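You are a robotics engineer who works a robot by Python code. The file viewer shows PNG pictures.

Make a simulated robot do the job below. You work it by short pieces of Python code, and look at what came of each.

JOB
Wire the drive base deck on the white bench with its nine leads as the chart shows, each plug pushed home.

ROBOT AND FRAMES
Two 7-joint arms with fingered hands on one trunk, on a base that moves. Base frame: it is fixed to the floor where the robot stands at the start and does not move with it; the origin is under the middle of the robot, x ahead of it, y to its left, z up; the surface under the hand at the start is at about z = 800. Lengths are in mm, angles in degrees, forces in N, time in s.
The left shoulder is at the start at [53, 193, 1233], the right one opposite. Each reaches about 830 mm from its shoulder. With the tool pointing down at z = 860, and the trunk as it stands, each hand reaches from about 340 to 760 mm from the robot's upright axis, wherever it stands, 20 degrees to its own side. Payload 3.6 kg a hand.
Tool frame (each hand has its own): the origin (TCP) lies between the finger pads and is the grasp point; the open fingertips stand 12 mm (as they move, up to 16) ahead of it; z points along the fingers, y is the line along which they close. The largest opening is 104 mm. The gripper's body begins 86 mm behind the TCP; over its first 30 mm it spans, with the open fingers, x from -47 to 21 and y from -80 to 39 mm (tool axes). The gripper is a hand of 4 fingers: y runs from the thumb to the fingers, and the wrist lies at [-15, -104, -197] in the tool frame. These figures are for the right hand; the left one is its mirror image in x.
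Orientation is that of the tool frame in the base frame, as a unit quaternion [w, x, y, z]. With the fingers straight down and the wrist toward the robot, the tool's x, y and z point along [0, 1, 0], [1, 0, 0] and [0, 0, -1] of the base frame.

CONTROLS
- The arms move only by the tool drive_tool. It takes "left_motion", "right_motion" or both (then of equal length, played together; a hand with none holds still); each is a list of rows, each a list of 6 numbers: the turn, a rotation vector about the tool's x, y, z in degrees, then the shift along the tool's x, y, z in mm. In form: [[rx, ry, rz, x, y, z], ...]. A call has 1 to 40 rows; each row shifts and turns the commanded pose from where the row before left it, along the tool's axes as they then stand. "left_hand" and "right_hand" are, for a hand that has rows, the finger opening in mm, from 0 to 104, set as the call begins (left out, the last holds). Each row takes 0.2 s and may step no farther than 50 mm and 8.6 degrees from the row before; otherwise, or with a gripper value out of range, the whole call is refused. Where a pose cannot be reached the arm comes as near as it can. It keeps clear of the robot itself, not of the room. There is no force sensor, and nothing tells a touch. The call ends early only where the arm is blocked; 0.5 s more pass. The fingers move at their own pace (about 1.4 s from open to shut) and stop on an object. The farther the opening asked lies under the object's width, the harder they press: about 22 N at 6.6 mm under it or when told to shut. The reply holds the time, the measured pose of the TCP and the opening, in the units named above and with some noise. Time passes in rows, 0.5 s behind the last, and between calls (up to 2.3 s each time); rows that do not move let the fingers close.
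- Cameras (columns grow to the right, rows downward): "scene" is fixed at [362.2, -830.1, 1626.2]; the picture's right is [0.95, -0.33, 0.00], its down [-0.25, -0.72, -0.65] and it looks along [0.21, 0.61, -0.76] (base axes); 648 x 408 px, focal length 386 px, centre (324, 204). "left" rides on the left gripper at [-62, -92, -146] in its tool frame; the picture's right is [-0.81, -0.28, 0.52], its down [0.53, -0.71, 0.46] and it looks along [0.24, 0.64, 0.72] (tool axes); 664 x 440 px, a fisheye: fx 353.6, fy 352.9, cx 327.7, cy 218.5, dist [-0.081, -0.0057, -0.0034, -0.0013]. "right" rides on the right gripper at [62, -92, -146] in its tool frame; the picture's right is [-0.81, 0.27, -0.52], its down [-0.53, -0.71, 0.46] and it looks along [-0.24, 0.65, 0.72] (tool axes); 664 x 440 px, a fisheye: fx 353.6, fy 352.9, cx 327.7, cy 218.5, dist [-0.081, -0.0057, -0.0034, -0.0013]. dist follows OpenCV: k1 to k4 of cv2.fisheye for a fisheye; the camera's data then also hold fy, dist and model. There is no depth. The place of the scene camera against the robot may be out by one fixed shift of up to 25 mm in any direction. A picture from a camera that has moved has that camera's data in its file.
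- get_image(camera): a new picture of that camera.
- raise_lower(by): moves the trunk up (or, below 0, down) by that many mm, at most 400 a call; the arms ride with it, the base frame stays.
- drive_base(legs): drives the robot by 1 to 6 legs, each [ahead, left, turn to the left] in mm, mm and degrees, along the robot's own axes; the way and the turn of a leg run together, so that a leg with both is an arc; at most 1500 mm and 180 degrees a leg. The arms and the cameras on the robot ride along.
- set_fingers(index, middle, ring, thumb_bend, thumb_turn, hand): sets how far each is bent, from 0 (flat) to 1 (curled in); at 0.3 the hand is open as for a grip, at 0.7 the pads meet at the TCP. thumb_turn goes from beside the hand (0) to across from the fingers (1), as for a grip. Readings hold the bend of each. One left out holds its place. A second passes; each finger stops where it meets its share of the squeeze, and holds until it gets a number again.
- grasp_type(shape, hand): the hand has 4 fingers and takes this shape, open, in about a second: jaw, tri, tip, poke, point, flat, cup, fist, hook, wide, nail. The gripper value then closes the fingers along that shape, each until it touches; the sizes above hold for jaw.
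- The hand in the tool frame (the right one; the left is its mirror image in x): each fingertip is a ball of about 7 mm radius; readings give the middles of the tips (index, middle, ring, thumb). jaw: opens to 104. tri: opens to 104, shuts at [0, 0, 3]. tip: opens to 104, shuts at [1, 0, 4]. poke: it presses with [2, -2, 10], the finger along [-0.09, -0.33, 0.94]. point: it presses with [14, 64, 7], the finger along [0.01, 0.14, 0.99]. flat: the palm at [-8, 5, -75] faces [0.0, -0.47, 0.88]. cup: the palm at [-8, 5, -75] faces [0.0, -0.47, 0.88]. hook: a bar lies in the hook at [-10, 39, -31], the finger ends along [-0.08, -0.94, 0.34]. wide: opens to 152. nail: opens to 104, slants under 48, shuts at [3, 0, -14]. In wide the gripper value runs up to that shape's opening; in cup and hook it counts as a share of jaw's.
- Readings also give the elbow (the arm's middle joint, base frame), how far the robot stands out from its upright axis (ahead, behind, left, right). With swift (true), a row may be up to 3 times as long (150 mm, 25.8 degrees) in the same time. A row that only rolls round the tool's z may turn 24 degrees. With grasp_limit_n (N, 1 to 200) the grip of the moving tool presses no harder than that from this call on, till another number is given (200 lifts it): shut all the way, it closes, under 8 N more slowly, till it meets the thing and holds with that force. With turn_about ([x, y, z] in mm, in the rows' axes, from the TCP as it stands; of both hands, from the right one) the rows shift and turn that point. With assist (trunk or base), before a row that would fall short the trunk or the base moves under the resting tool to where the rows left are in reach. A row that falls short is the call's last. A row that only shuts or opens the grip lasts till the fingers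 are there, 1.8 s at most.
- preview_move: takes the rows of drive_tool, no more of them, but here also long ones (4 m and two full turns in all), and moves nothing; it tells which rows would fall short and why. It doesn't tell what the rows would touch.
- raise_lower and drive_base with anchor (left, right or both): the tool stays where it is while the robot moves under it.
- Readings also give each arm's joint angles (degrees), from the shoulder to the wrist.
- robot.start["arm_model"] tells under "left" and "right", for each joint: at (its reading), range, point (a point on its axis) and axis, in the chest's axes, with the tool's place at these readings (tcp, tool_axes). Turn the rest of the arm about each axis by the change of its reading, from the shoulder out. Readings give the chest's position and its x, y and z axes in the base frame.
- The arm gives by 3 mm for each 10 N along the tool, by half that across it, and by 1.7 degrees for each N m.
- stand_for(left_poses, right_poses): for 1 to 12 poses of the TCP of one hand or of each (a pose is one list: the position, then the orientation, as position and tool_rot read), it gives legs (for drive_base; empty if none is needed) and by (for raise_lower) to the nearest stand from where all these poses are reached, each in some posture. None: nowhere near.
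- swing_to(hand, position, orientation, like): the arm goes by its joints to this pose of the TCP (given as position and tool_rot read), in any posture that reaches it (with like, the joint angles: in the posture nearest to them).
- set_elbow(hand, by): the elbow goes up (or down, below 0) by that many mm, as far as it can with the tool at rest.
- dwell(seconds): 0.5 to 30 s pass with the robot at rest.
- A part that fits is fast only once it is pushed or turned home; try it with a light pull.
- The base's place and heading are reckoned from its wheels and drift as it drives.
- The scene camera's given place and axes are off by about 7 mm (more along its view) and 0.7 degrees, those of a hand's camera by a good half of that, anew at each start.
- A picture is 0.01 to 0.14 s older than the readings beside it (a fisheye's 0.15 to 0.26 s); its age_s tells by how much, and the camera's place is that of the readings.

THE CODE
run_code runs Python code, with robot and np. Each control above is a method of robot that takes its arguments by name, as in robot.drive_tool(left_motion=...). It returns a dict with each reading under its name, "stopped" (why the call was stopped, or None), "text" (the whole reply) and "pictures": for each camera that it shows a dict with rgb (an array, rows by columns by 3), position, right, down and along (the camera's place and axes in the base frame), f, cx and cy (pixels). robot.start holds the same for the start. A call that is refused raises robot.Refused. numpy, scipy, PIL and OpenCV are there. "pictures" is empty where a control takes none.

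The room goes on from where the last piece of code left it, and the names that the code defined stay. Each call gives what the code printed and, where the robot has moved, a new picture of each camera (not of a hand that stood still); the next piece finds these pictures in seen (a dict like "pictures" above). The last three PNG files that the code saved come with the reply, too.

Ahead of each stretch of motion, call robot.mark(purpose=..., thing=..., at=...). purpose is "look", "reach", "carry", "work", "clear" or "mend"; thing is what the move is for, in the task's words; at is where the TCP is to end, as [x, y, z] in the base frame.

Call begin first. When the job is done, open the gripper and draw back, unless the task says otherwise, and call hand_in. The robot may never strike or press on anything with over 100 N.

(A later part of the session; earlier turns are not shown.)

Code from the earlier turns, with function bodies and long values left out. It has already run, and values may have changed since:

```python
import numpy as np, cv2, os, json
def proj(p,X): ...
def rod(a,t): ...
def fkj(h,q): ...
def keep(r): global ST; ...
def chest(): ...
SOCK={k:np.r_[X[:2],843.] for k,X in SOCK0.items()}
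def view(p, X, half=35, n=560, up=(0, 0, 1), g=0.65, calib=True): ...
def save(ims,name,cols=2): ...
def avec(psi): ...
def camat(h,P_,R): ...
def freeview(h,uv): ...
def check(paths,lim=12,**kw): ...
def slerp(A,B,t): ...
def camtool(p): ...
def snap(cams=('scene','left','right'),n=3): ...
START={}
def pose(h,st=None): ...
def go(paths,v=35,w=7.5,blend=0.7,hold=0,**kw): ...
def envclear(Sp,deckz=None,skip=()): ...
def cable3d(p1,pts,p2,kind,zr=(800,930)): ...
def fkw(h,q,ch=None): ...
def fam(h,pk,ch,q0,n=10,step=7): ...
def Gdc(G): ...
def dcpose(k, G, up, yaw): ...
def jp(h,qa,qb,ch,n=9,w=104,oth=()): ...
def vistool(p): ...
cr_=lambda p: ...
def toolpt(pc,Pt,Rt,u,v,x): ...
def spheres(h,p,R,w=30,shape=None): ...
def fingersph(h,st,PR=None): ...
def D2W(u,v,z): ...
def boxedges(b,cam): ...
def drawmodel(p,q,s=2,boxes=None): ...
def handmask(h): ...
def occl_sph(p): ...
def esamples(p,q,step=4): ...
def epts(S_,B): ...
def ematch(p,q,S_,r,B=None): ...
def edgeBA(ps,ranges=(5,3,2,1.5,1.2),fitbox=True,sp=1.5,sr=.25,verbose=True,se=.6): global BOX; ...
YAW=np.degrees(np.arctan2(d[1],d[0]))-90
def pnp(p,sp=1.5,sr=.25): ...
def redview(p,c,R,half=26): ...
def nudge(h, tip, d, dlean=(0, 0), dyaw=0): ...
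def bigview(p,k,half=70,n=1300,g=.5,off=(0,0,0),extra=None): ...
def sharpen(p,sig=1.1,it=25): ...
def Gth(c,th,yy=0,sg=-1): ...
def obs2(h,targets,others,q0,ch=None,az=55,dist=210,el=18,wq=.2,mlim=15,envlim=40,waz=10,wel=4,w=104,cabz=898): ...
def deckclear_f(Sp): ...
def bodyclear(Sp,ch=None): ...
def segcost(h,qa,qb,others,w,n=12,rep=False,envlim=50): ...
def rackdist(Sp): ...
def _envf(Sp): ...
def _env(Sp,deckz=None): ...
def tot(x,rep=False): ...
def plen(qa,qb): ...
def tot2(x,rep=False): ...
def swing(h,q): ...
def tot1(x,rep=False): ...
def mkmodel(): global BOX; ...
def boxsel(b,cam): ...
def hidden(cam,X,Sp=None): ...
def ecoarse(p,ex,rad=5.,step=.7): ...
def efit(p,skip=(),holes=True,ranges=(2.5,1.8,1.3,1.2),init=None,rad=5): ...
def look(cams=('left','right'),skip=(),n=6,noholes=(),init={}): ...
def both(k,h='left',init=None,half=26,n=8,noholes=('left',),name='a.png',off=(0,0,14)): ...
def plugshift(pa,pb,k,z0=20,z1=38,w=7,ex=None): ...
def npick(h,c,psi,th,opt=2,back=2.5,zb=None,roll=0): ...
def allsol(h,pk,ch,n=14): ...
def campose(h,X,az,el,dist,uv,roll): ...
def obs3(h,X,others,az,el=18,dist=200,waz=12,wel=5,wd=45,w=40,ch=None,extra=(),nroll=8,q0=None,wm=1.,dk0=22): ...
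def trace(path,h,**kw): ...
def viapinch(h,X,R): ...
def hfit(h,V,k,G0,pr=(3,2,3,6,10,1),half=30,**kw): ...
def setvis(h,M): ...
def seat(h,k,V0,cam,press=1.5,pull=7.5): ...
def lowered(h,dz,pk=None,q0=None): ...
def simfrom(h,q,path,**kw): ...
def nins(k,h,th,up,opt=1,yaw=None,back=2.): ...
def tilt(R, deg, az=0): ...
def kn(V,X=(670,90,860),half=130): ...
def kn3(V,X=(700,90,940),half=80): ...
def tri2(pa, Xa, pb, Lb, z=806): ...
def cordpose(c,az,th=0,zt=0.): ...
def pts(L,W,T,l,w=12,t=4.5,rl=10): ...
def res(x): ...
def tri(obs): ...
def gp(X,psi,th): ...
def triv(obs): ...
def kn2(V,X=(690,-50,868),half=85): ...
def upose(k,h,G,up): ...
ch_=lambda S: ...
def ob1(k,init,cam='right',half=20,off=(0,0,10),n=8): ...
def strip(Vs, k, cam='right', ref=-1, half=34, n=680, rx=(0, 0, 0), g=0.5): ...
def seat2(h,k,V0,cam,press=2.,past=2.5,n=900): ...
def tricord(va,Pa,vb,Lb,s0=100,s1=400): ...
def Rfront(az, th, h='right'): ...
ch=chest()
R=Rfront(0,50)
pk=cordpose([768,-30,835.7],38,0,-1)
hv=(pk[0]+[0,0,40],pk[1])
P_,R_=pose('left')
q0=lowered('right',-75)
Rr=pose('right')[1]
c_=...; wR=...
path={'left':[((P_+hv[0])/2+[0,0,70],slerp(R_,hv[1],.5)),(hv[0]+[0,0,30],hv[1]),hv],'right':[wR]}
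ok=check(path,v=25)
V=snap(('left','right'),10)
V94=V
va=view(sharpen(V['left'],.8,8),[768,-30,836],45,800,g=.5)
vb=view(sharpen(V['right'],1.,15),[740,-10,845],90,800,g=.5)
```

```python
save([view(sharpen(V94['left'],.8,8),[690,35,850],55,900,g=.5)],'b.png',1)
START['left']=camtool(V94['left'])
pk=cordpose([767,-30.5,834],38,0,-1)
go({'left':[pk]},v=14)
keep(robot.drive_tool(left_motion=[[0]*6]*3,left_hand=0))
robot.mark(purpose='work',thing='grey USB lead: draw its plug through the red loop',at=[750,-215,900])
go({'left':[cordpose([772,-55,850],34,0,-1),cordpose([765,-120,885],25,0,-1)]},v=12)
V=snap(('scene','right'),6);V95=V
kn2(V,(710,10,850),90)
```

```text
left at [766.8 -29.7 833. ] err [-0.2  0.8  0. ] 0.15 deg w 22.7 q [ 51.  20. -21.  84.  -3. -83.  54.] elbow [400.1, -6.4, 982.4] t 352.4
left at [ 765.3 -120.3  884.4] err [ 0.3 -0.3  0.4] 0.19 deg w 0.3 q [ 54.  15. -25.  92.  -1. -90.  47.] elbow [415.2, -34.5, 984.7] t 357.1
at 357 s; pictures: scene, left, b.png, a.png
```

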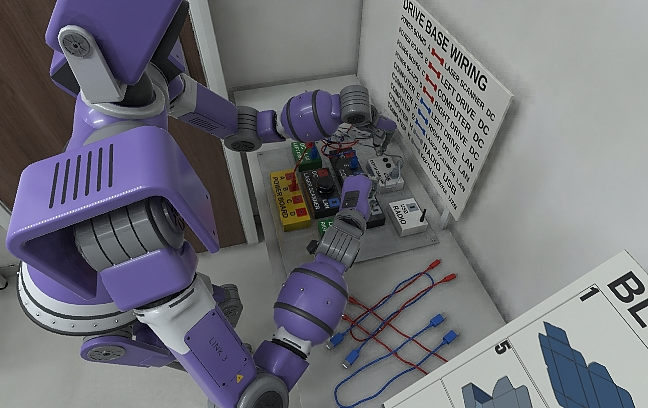

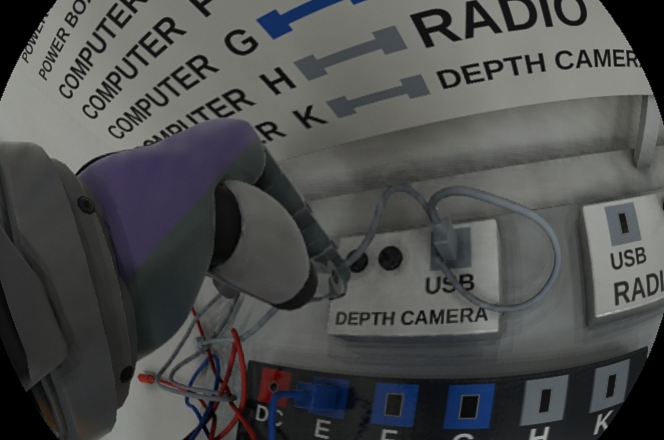

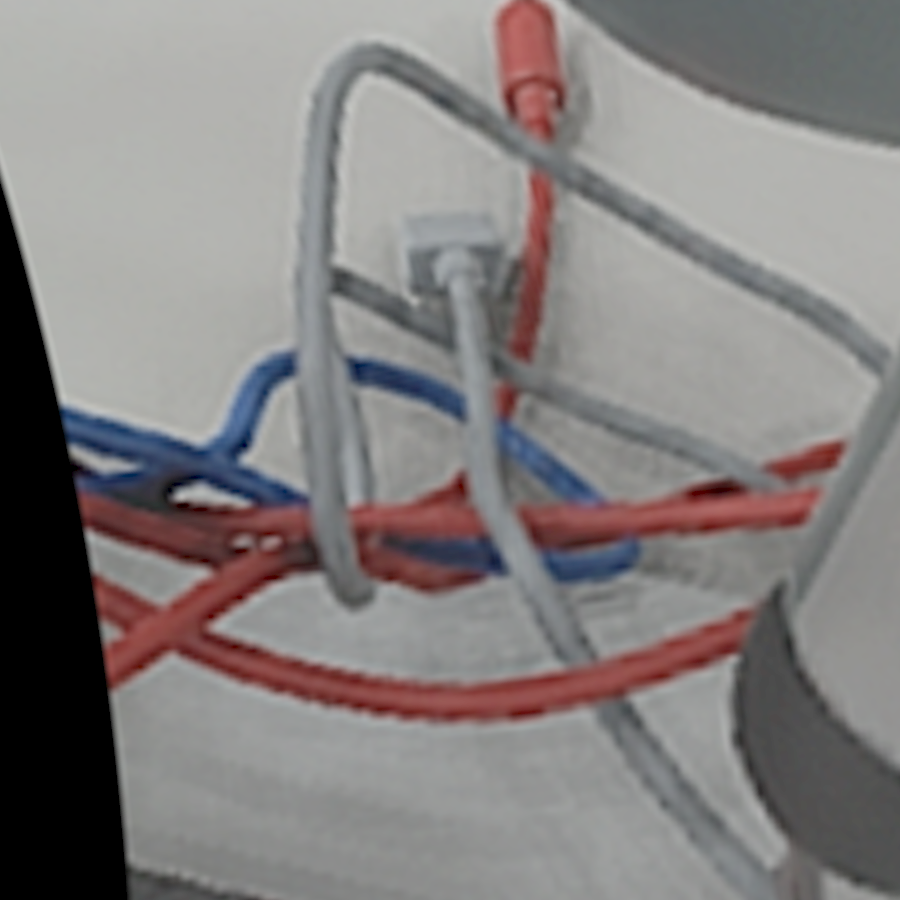

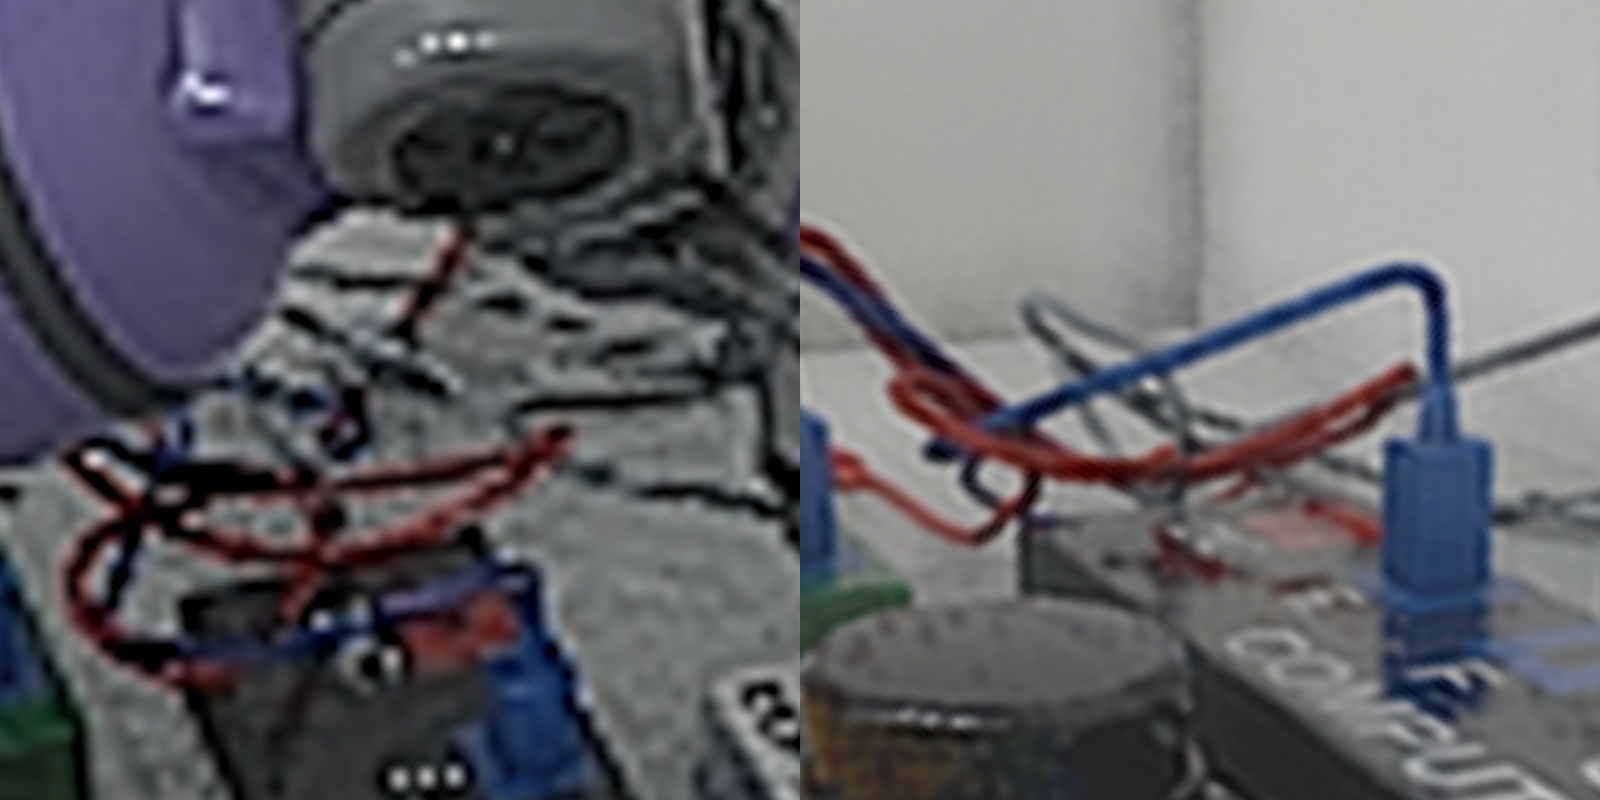

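```python
V=snap(('left',),14);V96=V
save([view(sharpen(V['left'],.8,10),[720,10,848],60,1000,g=.5)],'a.png',1)
```

```text
at 357 s; pictures: a.png
```

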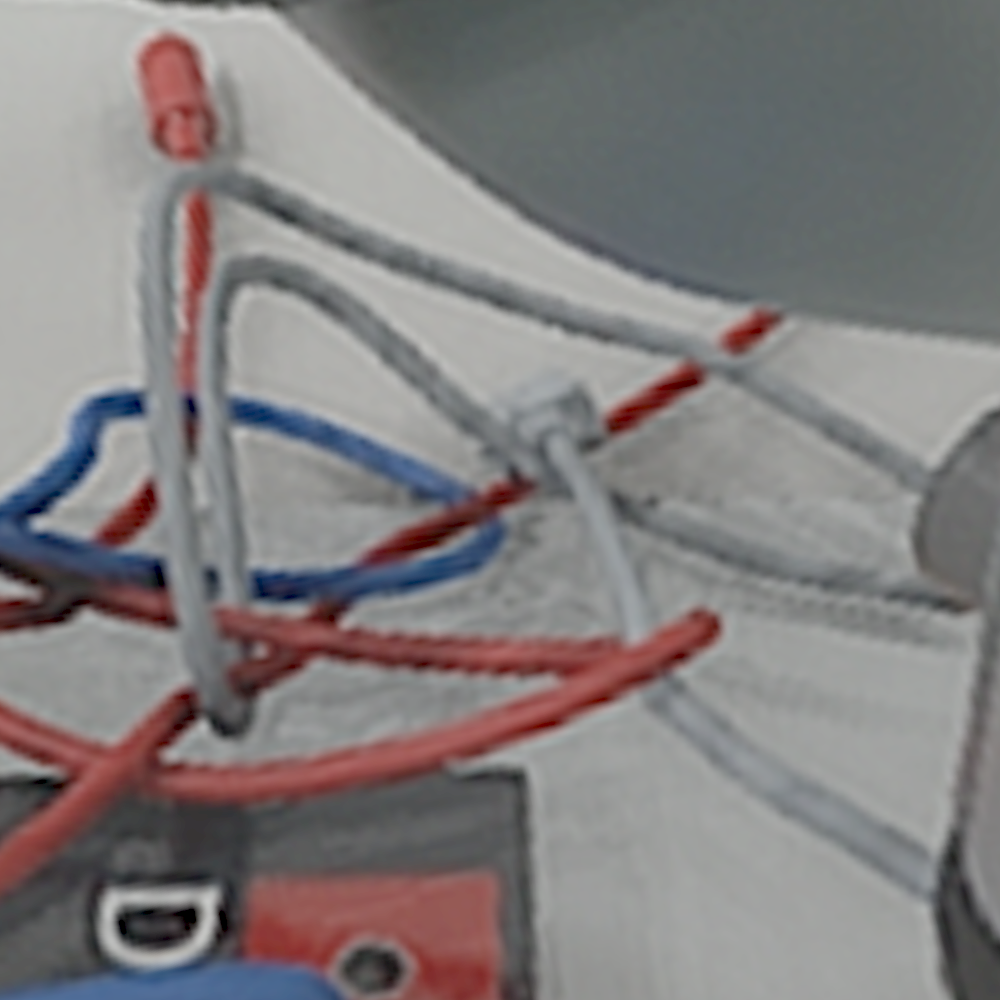

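```python
wp=[cordpose([735,-138,890],28,0,-1),cordpose([722,-170,890],30,0,-1)]
ok=check({'left':wp},v=8)
if ok: go({'left':wp},v=8)
V=snap(('left','right'),10);V96=V
save([view(sharpen(V['left'],.8,10),[720,-10,848],60,800,g=.5),view(sharpen(V['right'],1.,15),[720,-10,855],70,800,g=.5)],'a.png',2)
```

```text
left max err 0.1 q end [  51.   10.  -30.  101.   -9. -100.   55.] elbow [404. -62. 969.] wrist [ 624. -209. 1086.]
  clear {'left': 352, 'door': 239, 'back': 86, 'chart': 43, 'poster': 439, 'bench': 70, 'deck': 32} q6 max 100 worst elbow y 68
rows 11 between arms 26
left at [ 724.6 -169.1  888.7] err [ 2.6  0.9 -0.3] 0.20 deg w 0.3 q [  52.   13.  -33.  100.   -6. -100.   58.] elbow [410.2, -50.7, 978.3] t 359.7
at 360 s; pictures: scene, left, a.png
```

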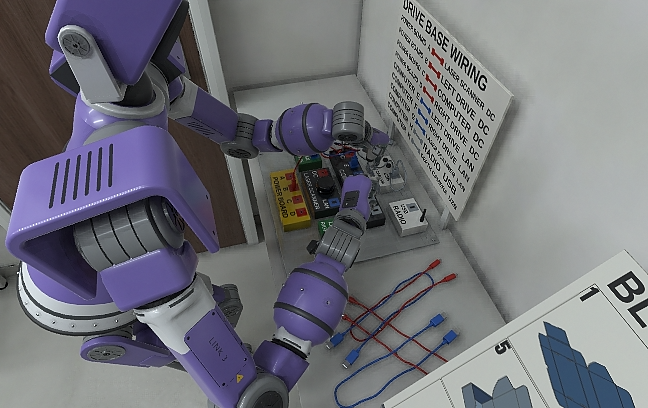

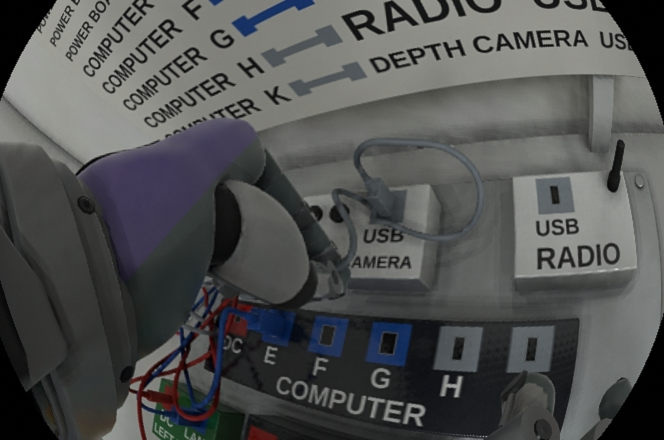

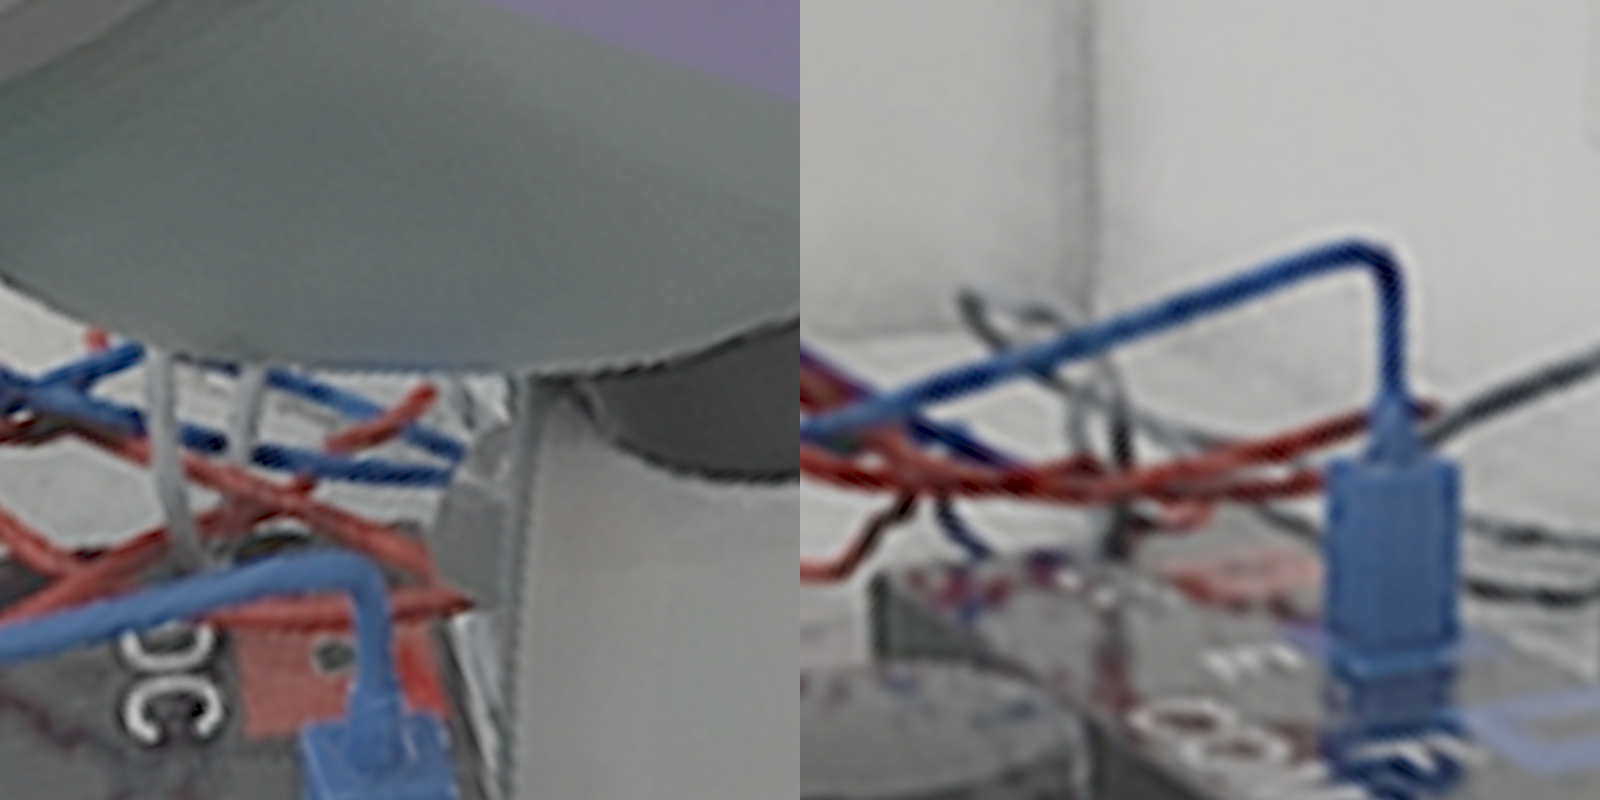

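```python
Pr,Rr=pose('right')
path={'left':[cordpose([724,-200,888],26,0,-1)],'right':[(Pr+[-8,-25,-8],Rr)]}
ok=check(path,v=6)
if ok: go(path,v=6)
V=snap(('left','right','scene'),10);V96=V
save([view(sharpen(V['left'],.8,10),[720,-30,848],60,640,g=.5),view(sharpen(V['right'],1.,15),[720,-30,855],70,640,g=.5),view(sharpen(V['scene'],.7,8),[720,-30,855],70,640,g=.8)],'a.png',3)
```

```text
left max err 0.0 q end [ 53.  11. -36.  99.  -6. -99.  57.] elbow [416. -62. 977.] wrist [ 624. -232. 1084.]
  clear {'left': 370, 'door': 255, 'back': 122, 'chart': 80, 'poster': 413, 'bench': 73, 'deck': 35} q6 max 101 worst elbow y 46
right max err 0.1 q end [ 32.  40. -40. 116.  50. -11. -43.] elbow [ 296. -673.  985.] wrist [ 508. -475.  987.]
  clear {'left': 673, 'door': 632, 'back': 209, 'chart': 167, 'poster': 68, 'bench': 96, 'deck': 69} q6 max 17 worst elbow y -720
rows 8 between arms 26
left at [ 723.6 -200.3  887. ] err [-0.4 -0.3  0. ] 0.01 deg w 0.3 q [ 54.  10. -36.  98.  -6. -99.  57.] elbow [416.3, -62.2, 977.7] t 362.3
right at [ 651.5 -314.4  928.2] err [-0.5  0.6  1.2] 0.45 deg w 32.5 q [ 32.  40. -40. 116.  50. -11. -42.] elbow [295.4, -675.9, 986.1] t 362.3
at 363 s; pictures: scene, right, left, a.png
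```

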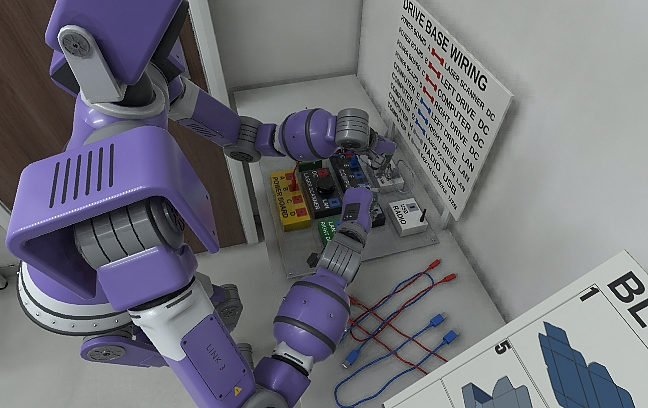

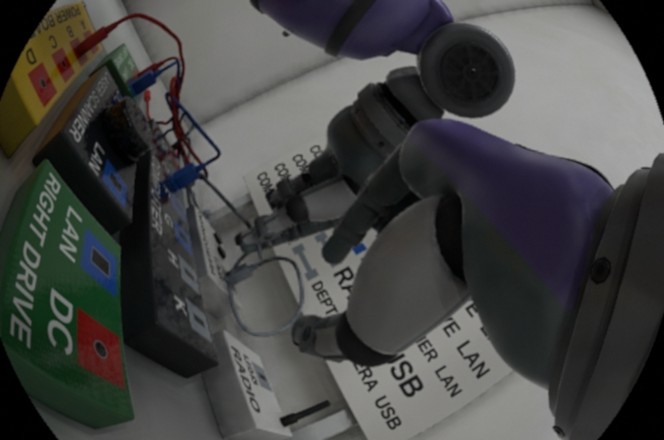

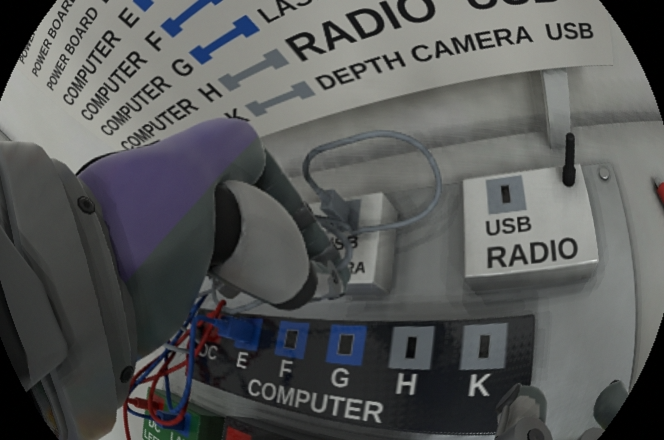

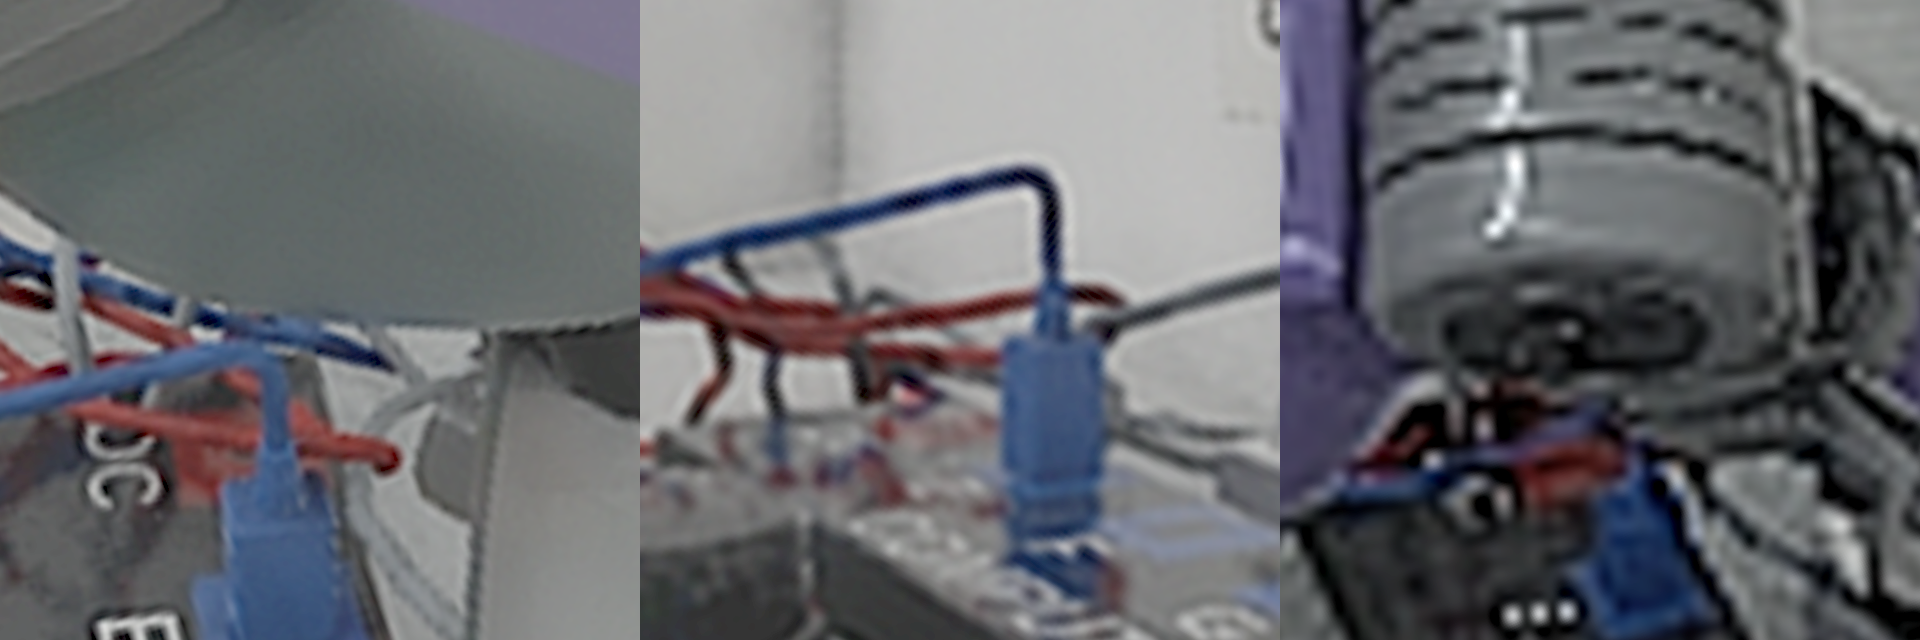

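```python
Pr,Rr=pose('right')
path={'left':[cordpose([722,-232,885],18,0,-1)],'right':[(Pr+[-22,-12,-10],Rr)]}
ok=check(path,v=6)
if ok: go(path,v=6)
V=snap(('left','right'),10);V96=V
save([view(sharpen(V['left'],.8,10),[720,-70,860],50,800,g=.5),view(sharpen(V['right'],1.,15),[715,-70,865],55,800,g=.5)],'a.png',2)
```

```text
left max err 0.0 q end [ 54.   9. -38.  98.  -4. -96.  53.] elbow [417. -70. 976.] wrist [ 618. -250. 1081.]
  clear {'left': 385, 'door': 272, 'back': 121, 'chart': 79, 'poster': 390, 'bench': 70, 'deck': 34} q6 max 99 worst elbow y 27
right max err 0.1 q end [ 28.  43. -40. 118.  50.  -8. -43.] elbow [ 277. -688.  993.] wrist [ 486. -487.  977.]
  clear {'left': 698, 'door': 653, 'back': 215, 'chart': 174, 'poster': 68, 'bench': 90, 'deck': 59} q6 max 11 worst elbow y -730
rows 8 between arms 30
left at [ 723.2 -232.3  884.3] err [ 1.2 -0.3  0.3] 0.12 deg w 0.3 q [ 56.  11. -41.  98.  -1. -96.  56.] elbow [425.3, -59.1, 983.7] t 365.2
right at [ 629.3 -328.2  917.6] err [-0.7 -1.2  0.6] 0.43 deg w 32.5 q [ 28.  44. -40. 118.  49.  -7. -43.] elbow [276.3, -689.4, 993.2] t 365.2
at 365 s; pictures: scene, right, left, a.png
```

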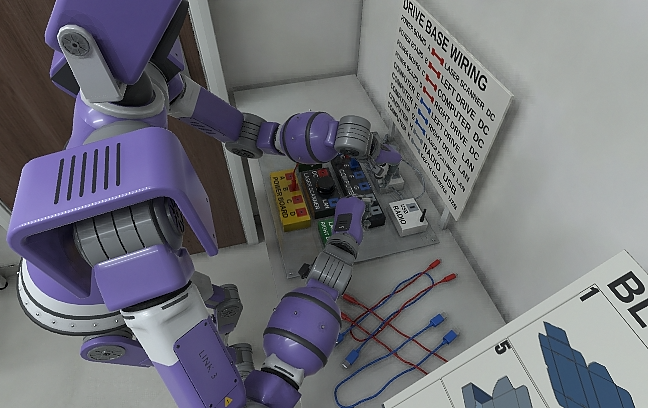

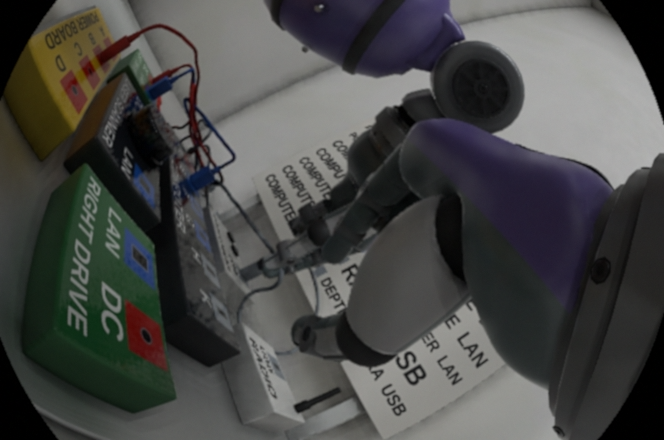

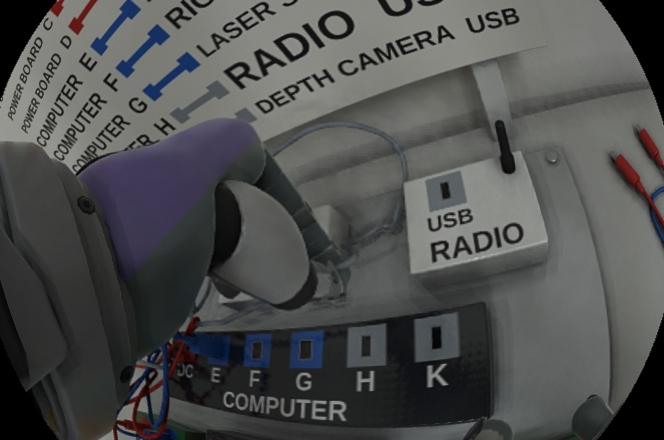

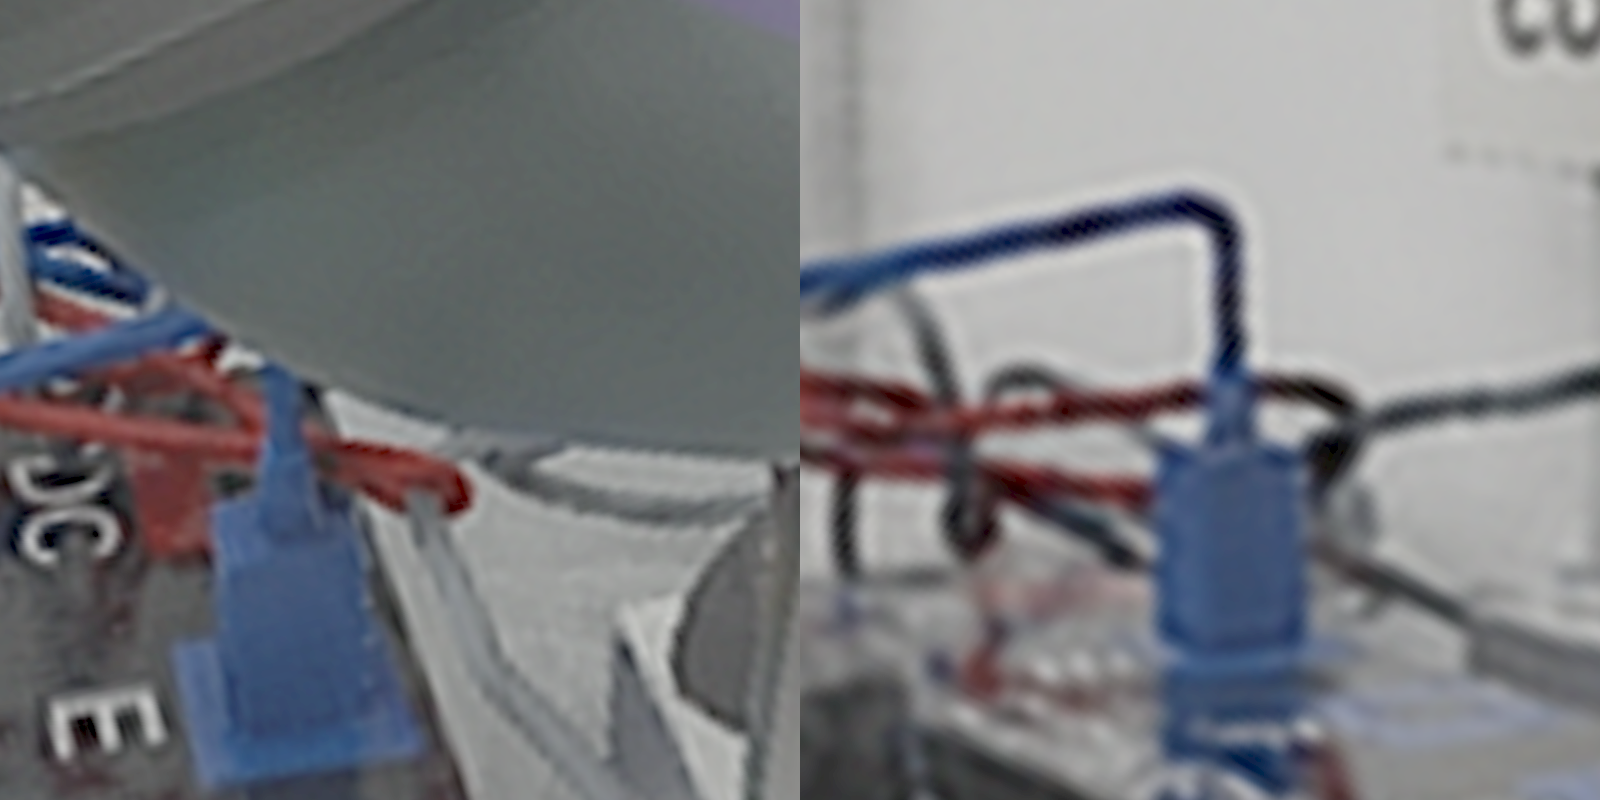

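```python
Pr,Rr=pose('right')
path={'left':[cordpose([718,-260,888],8,0,-1)],'right':[(Pr+[-22,-8,-10],Rr)]}
ok=check(path,v=5)
if ok: go(path,v=5)
V=snap(('left','right'),10);V96=V
save([view(sharpen(V['left'],.8,10),[720,-100,860],50,800,g=.5),view(sharpen(V['right'],1.,15),[715,-100,865],55,800,g=.5)],'a.png',2)
```

```text
left max err 0.0 q end [ 56.  11. -43.  99.   3. -93.  51.] elbow [426. -61. 986.] wrist [ 612. -260. 1084.]
  clear {'left': 383, 'door': 275, 'back': 121, 'chart': 79, 'poster': 376, 'bench': 70, 'deck': 34} q6 max 96 worst elbow y 14
right max err 0.0 q end [ 23.  46. -40. 120.  49.  -4. -43.] elbow [ 259. -698.  999.] wrist [ 464. -495.  967.]
  clear {'left': 711, 'door': 654, 'back': 237, 'chart': 195, 'poster': 82, 'bench': 80, 'deck': 43} q6 max 7 worst elbow y -737
rows 8 between arms 35
left at [ 719.4 -258.3  886.9] err [ 1.4  1.7 -0.1] 0.16 deg w 0.3 q [ 56.  11. -43.  99.   3. -93.  50.] elbow [426.1, -61.4, 986.6] t 367.1
right at [ 606.6 -336.5  909.2] err [-1.4 -1.5  2.2] 0.36 deg w 32.5 q [ 24.  46. -40. 120.  48.  -4. -43.] elbow [255.4, -696.1, 1001.4] t 367.1
at 367 s; pictures: scene, right, left, a.png
```

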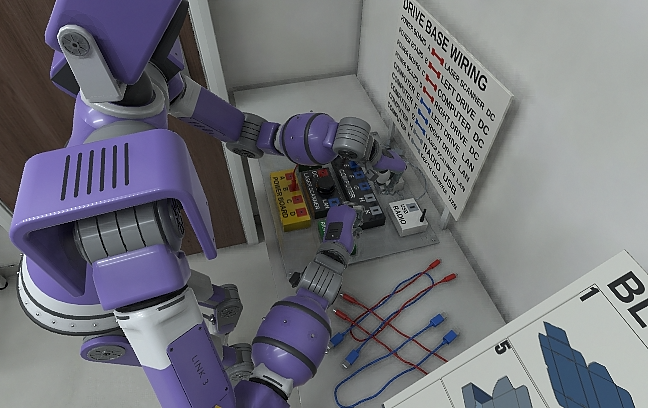

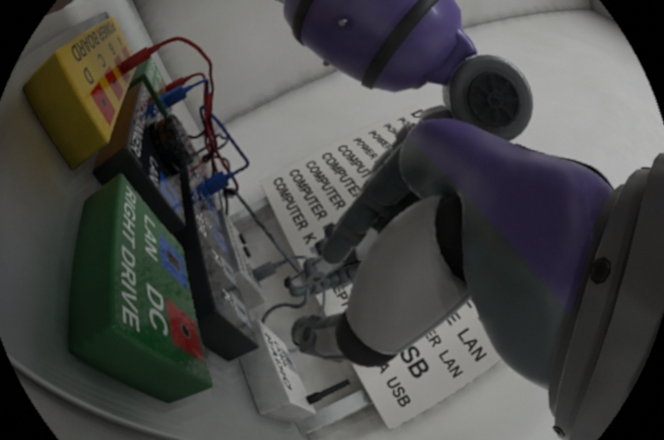

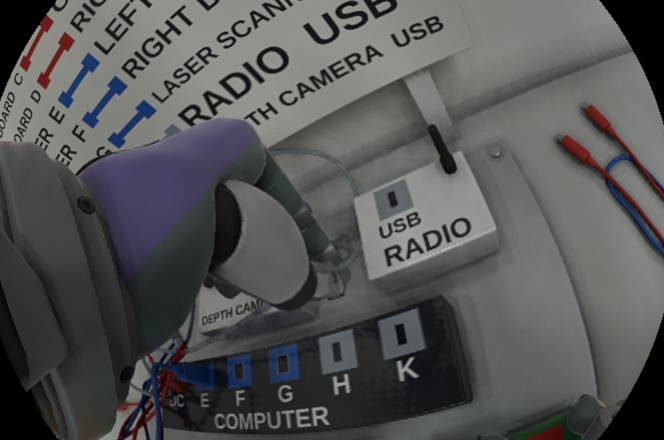

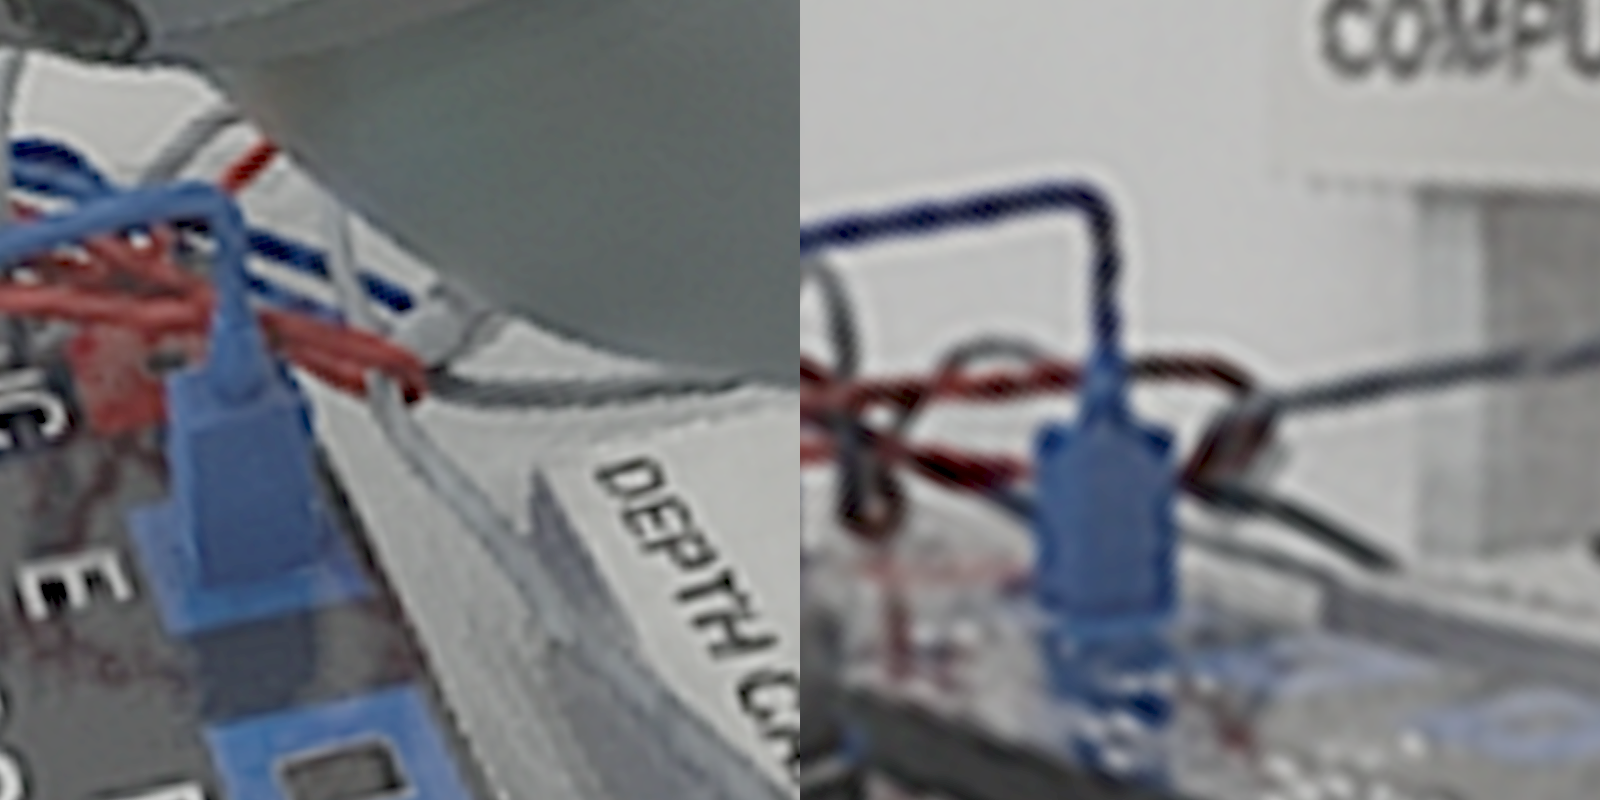

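```python
wp=[cordpose([725,-235,950],8,0,-1),cordpose([728,-170,1040],5,0,-1),cordpose([728,-90,1092],0,0,-1),cordpose([728,-40,1105],0,0,-1)]
wp=[(p_,tilt(R_,a_)) for (p_,R_),a_ in zip(wp,(5,15,25,30))]
trace({'left':wp},'left',v=18);ok=check({'left':wp},v=18)
robot.mark(purpose='mend',thing='grey USB plug caught in the red loop',at=[728,-40,1105])
if ok: go({'left':wp},v=18)
V=snap(('scene','right','left'),10);V97=V
kn2(V,(705,-50,900),85)
```

```text
[ 56.  11. -43.  99.   3. -93.  50.] 0.0 [426. -62. 985.]
    [ 57.  13. -42. 104.   3. -95.  49.] 0.0 [430. -52. 991.]
    [ 59.  16. -39. 110.   5. -98.  47.] 0.0 [ 436.  -34. 1000.]
    [ 60.  21. -35. 117.   8. -98.  45.] 0.0 [ 437.   -8. 1010.]
    [ 61.  26. -30. 122.  11. -97.  42.] 0.0 [ 433.   20. 1021.]
    [ 58.  33. -24. 126.  17. -91.  38.] 0.0 [ 414.   58. 1029.]
    [ 53.  41. -15. 128.  23. -83.  35.] 0.0 [ 385.   94. 1038.]
    [ 48.  45.  -9. 128.  26. -76.  33.] 0.0 [ 361.  114. 1042.]
    [ 48.  45.  -9. 128.  26. -76.  33.] 0.0 [ 361.  114. 1042.]
left max err 0.2 q end [ 48.  45.  -9. 128.  26. -76.  33.] elbow [ 361.  114. 1042.] wrist [ 539.  -25. 1223.]
  clear {'left': 216, 'door': 86, 'back': 122, 'chart': 80, 'poster': 377, 'bench': 75, 'deck': 37} q6 max 98 worst elbow y 191
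rows 21 between arms 44
left at [ 728.8  -40.2 1105.6] err [ 0.8 -0.2  1.6] 0.00 deg w 0.3 q [ 49.  45.  -9. 128.  26. -76.  33.] elbow [359.3, 116.2, 1041.5] t 371.8
at 372 s; pictures: scene, left, a.png
```

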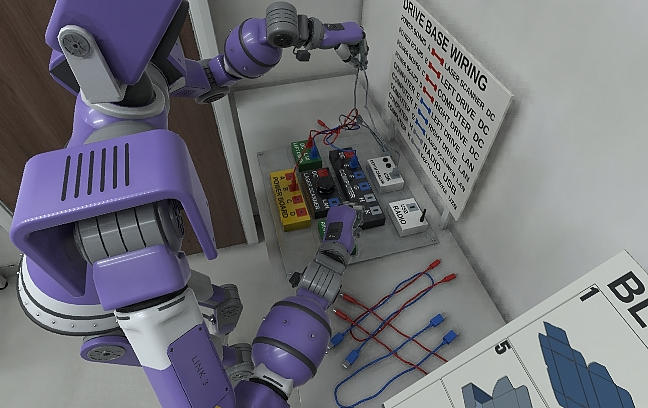

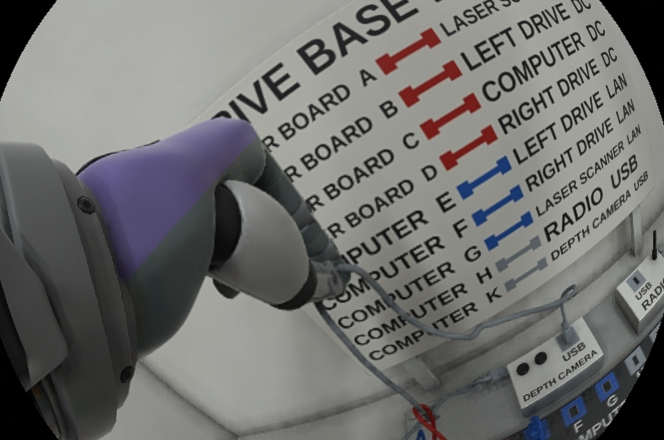

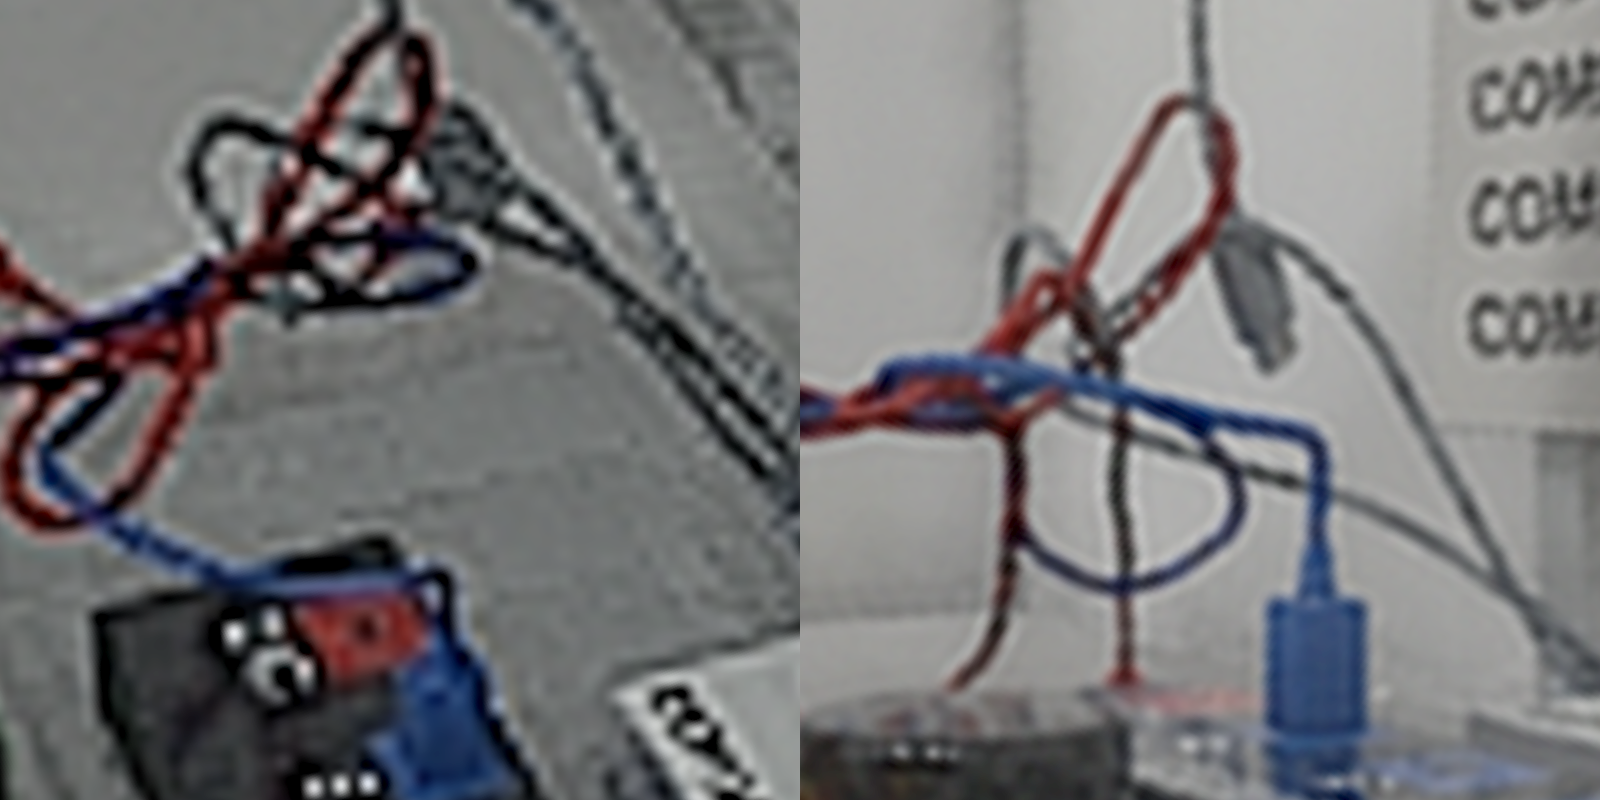

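```python
V=snap(('scene','right','left'),20);V98=V
X=[705,-50,900];vs_=view(V['scene'],X,85,800);vr=view(V['right'],X,85,800)
Xp,e=triv([(vs_,462,160),(vr,452,280)]);print(Xp,e)
a=view(sharpen(V['scene'],.7,12),Xp,45,640,g=.8);b=view(sharpen(V['right'],1.,25),Xp,45,640,g=.6);c=view(sharpen(V['left'],.8,10),Xp,45,640,g=.5);save([a,b,c],'a.png',3)
print([np.degrees([np.arctan2(v['along'][1],v['along'][0]),np.arcsin(v['along'][2])]).round() for v in(a,b,c)])
```

```text
[739.3 -14.9 927.8] [[15.0, 4.0], [-14.0, -3.0]]
[array([ 64., -37.]), array([55.,  2.]), array([ 26., -54.])]
at 372 s; pictures: a.png
```

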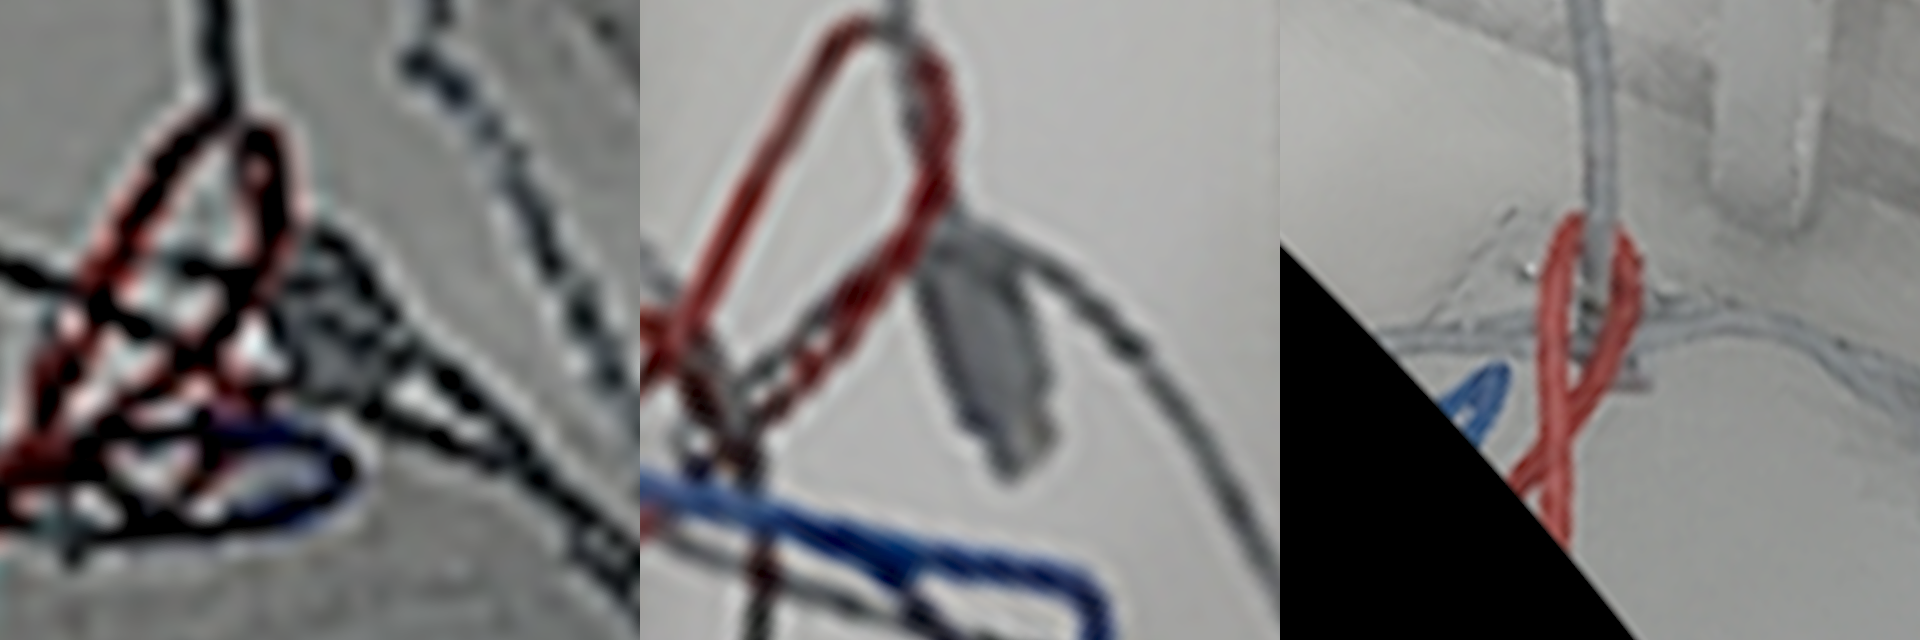

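```python
import inspect
V99=snap(('scene','left','right'),4)
save([view(sharpen(V99['scene'],.7,8),(690,-50,900),200,900,g=.8),view(sharpen(V99['right'],1.,15),(730,-20,930),120,900,g=.6)],'a.png',2)
save([V99['scene']['rgb']],'b.png',1)
save([V99['left']['rgb'],V99['right']['rgb']],'c.png',2)
```

```text
at 372 s; pictures: a.png, b.png, c.png
```

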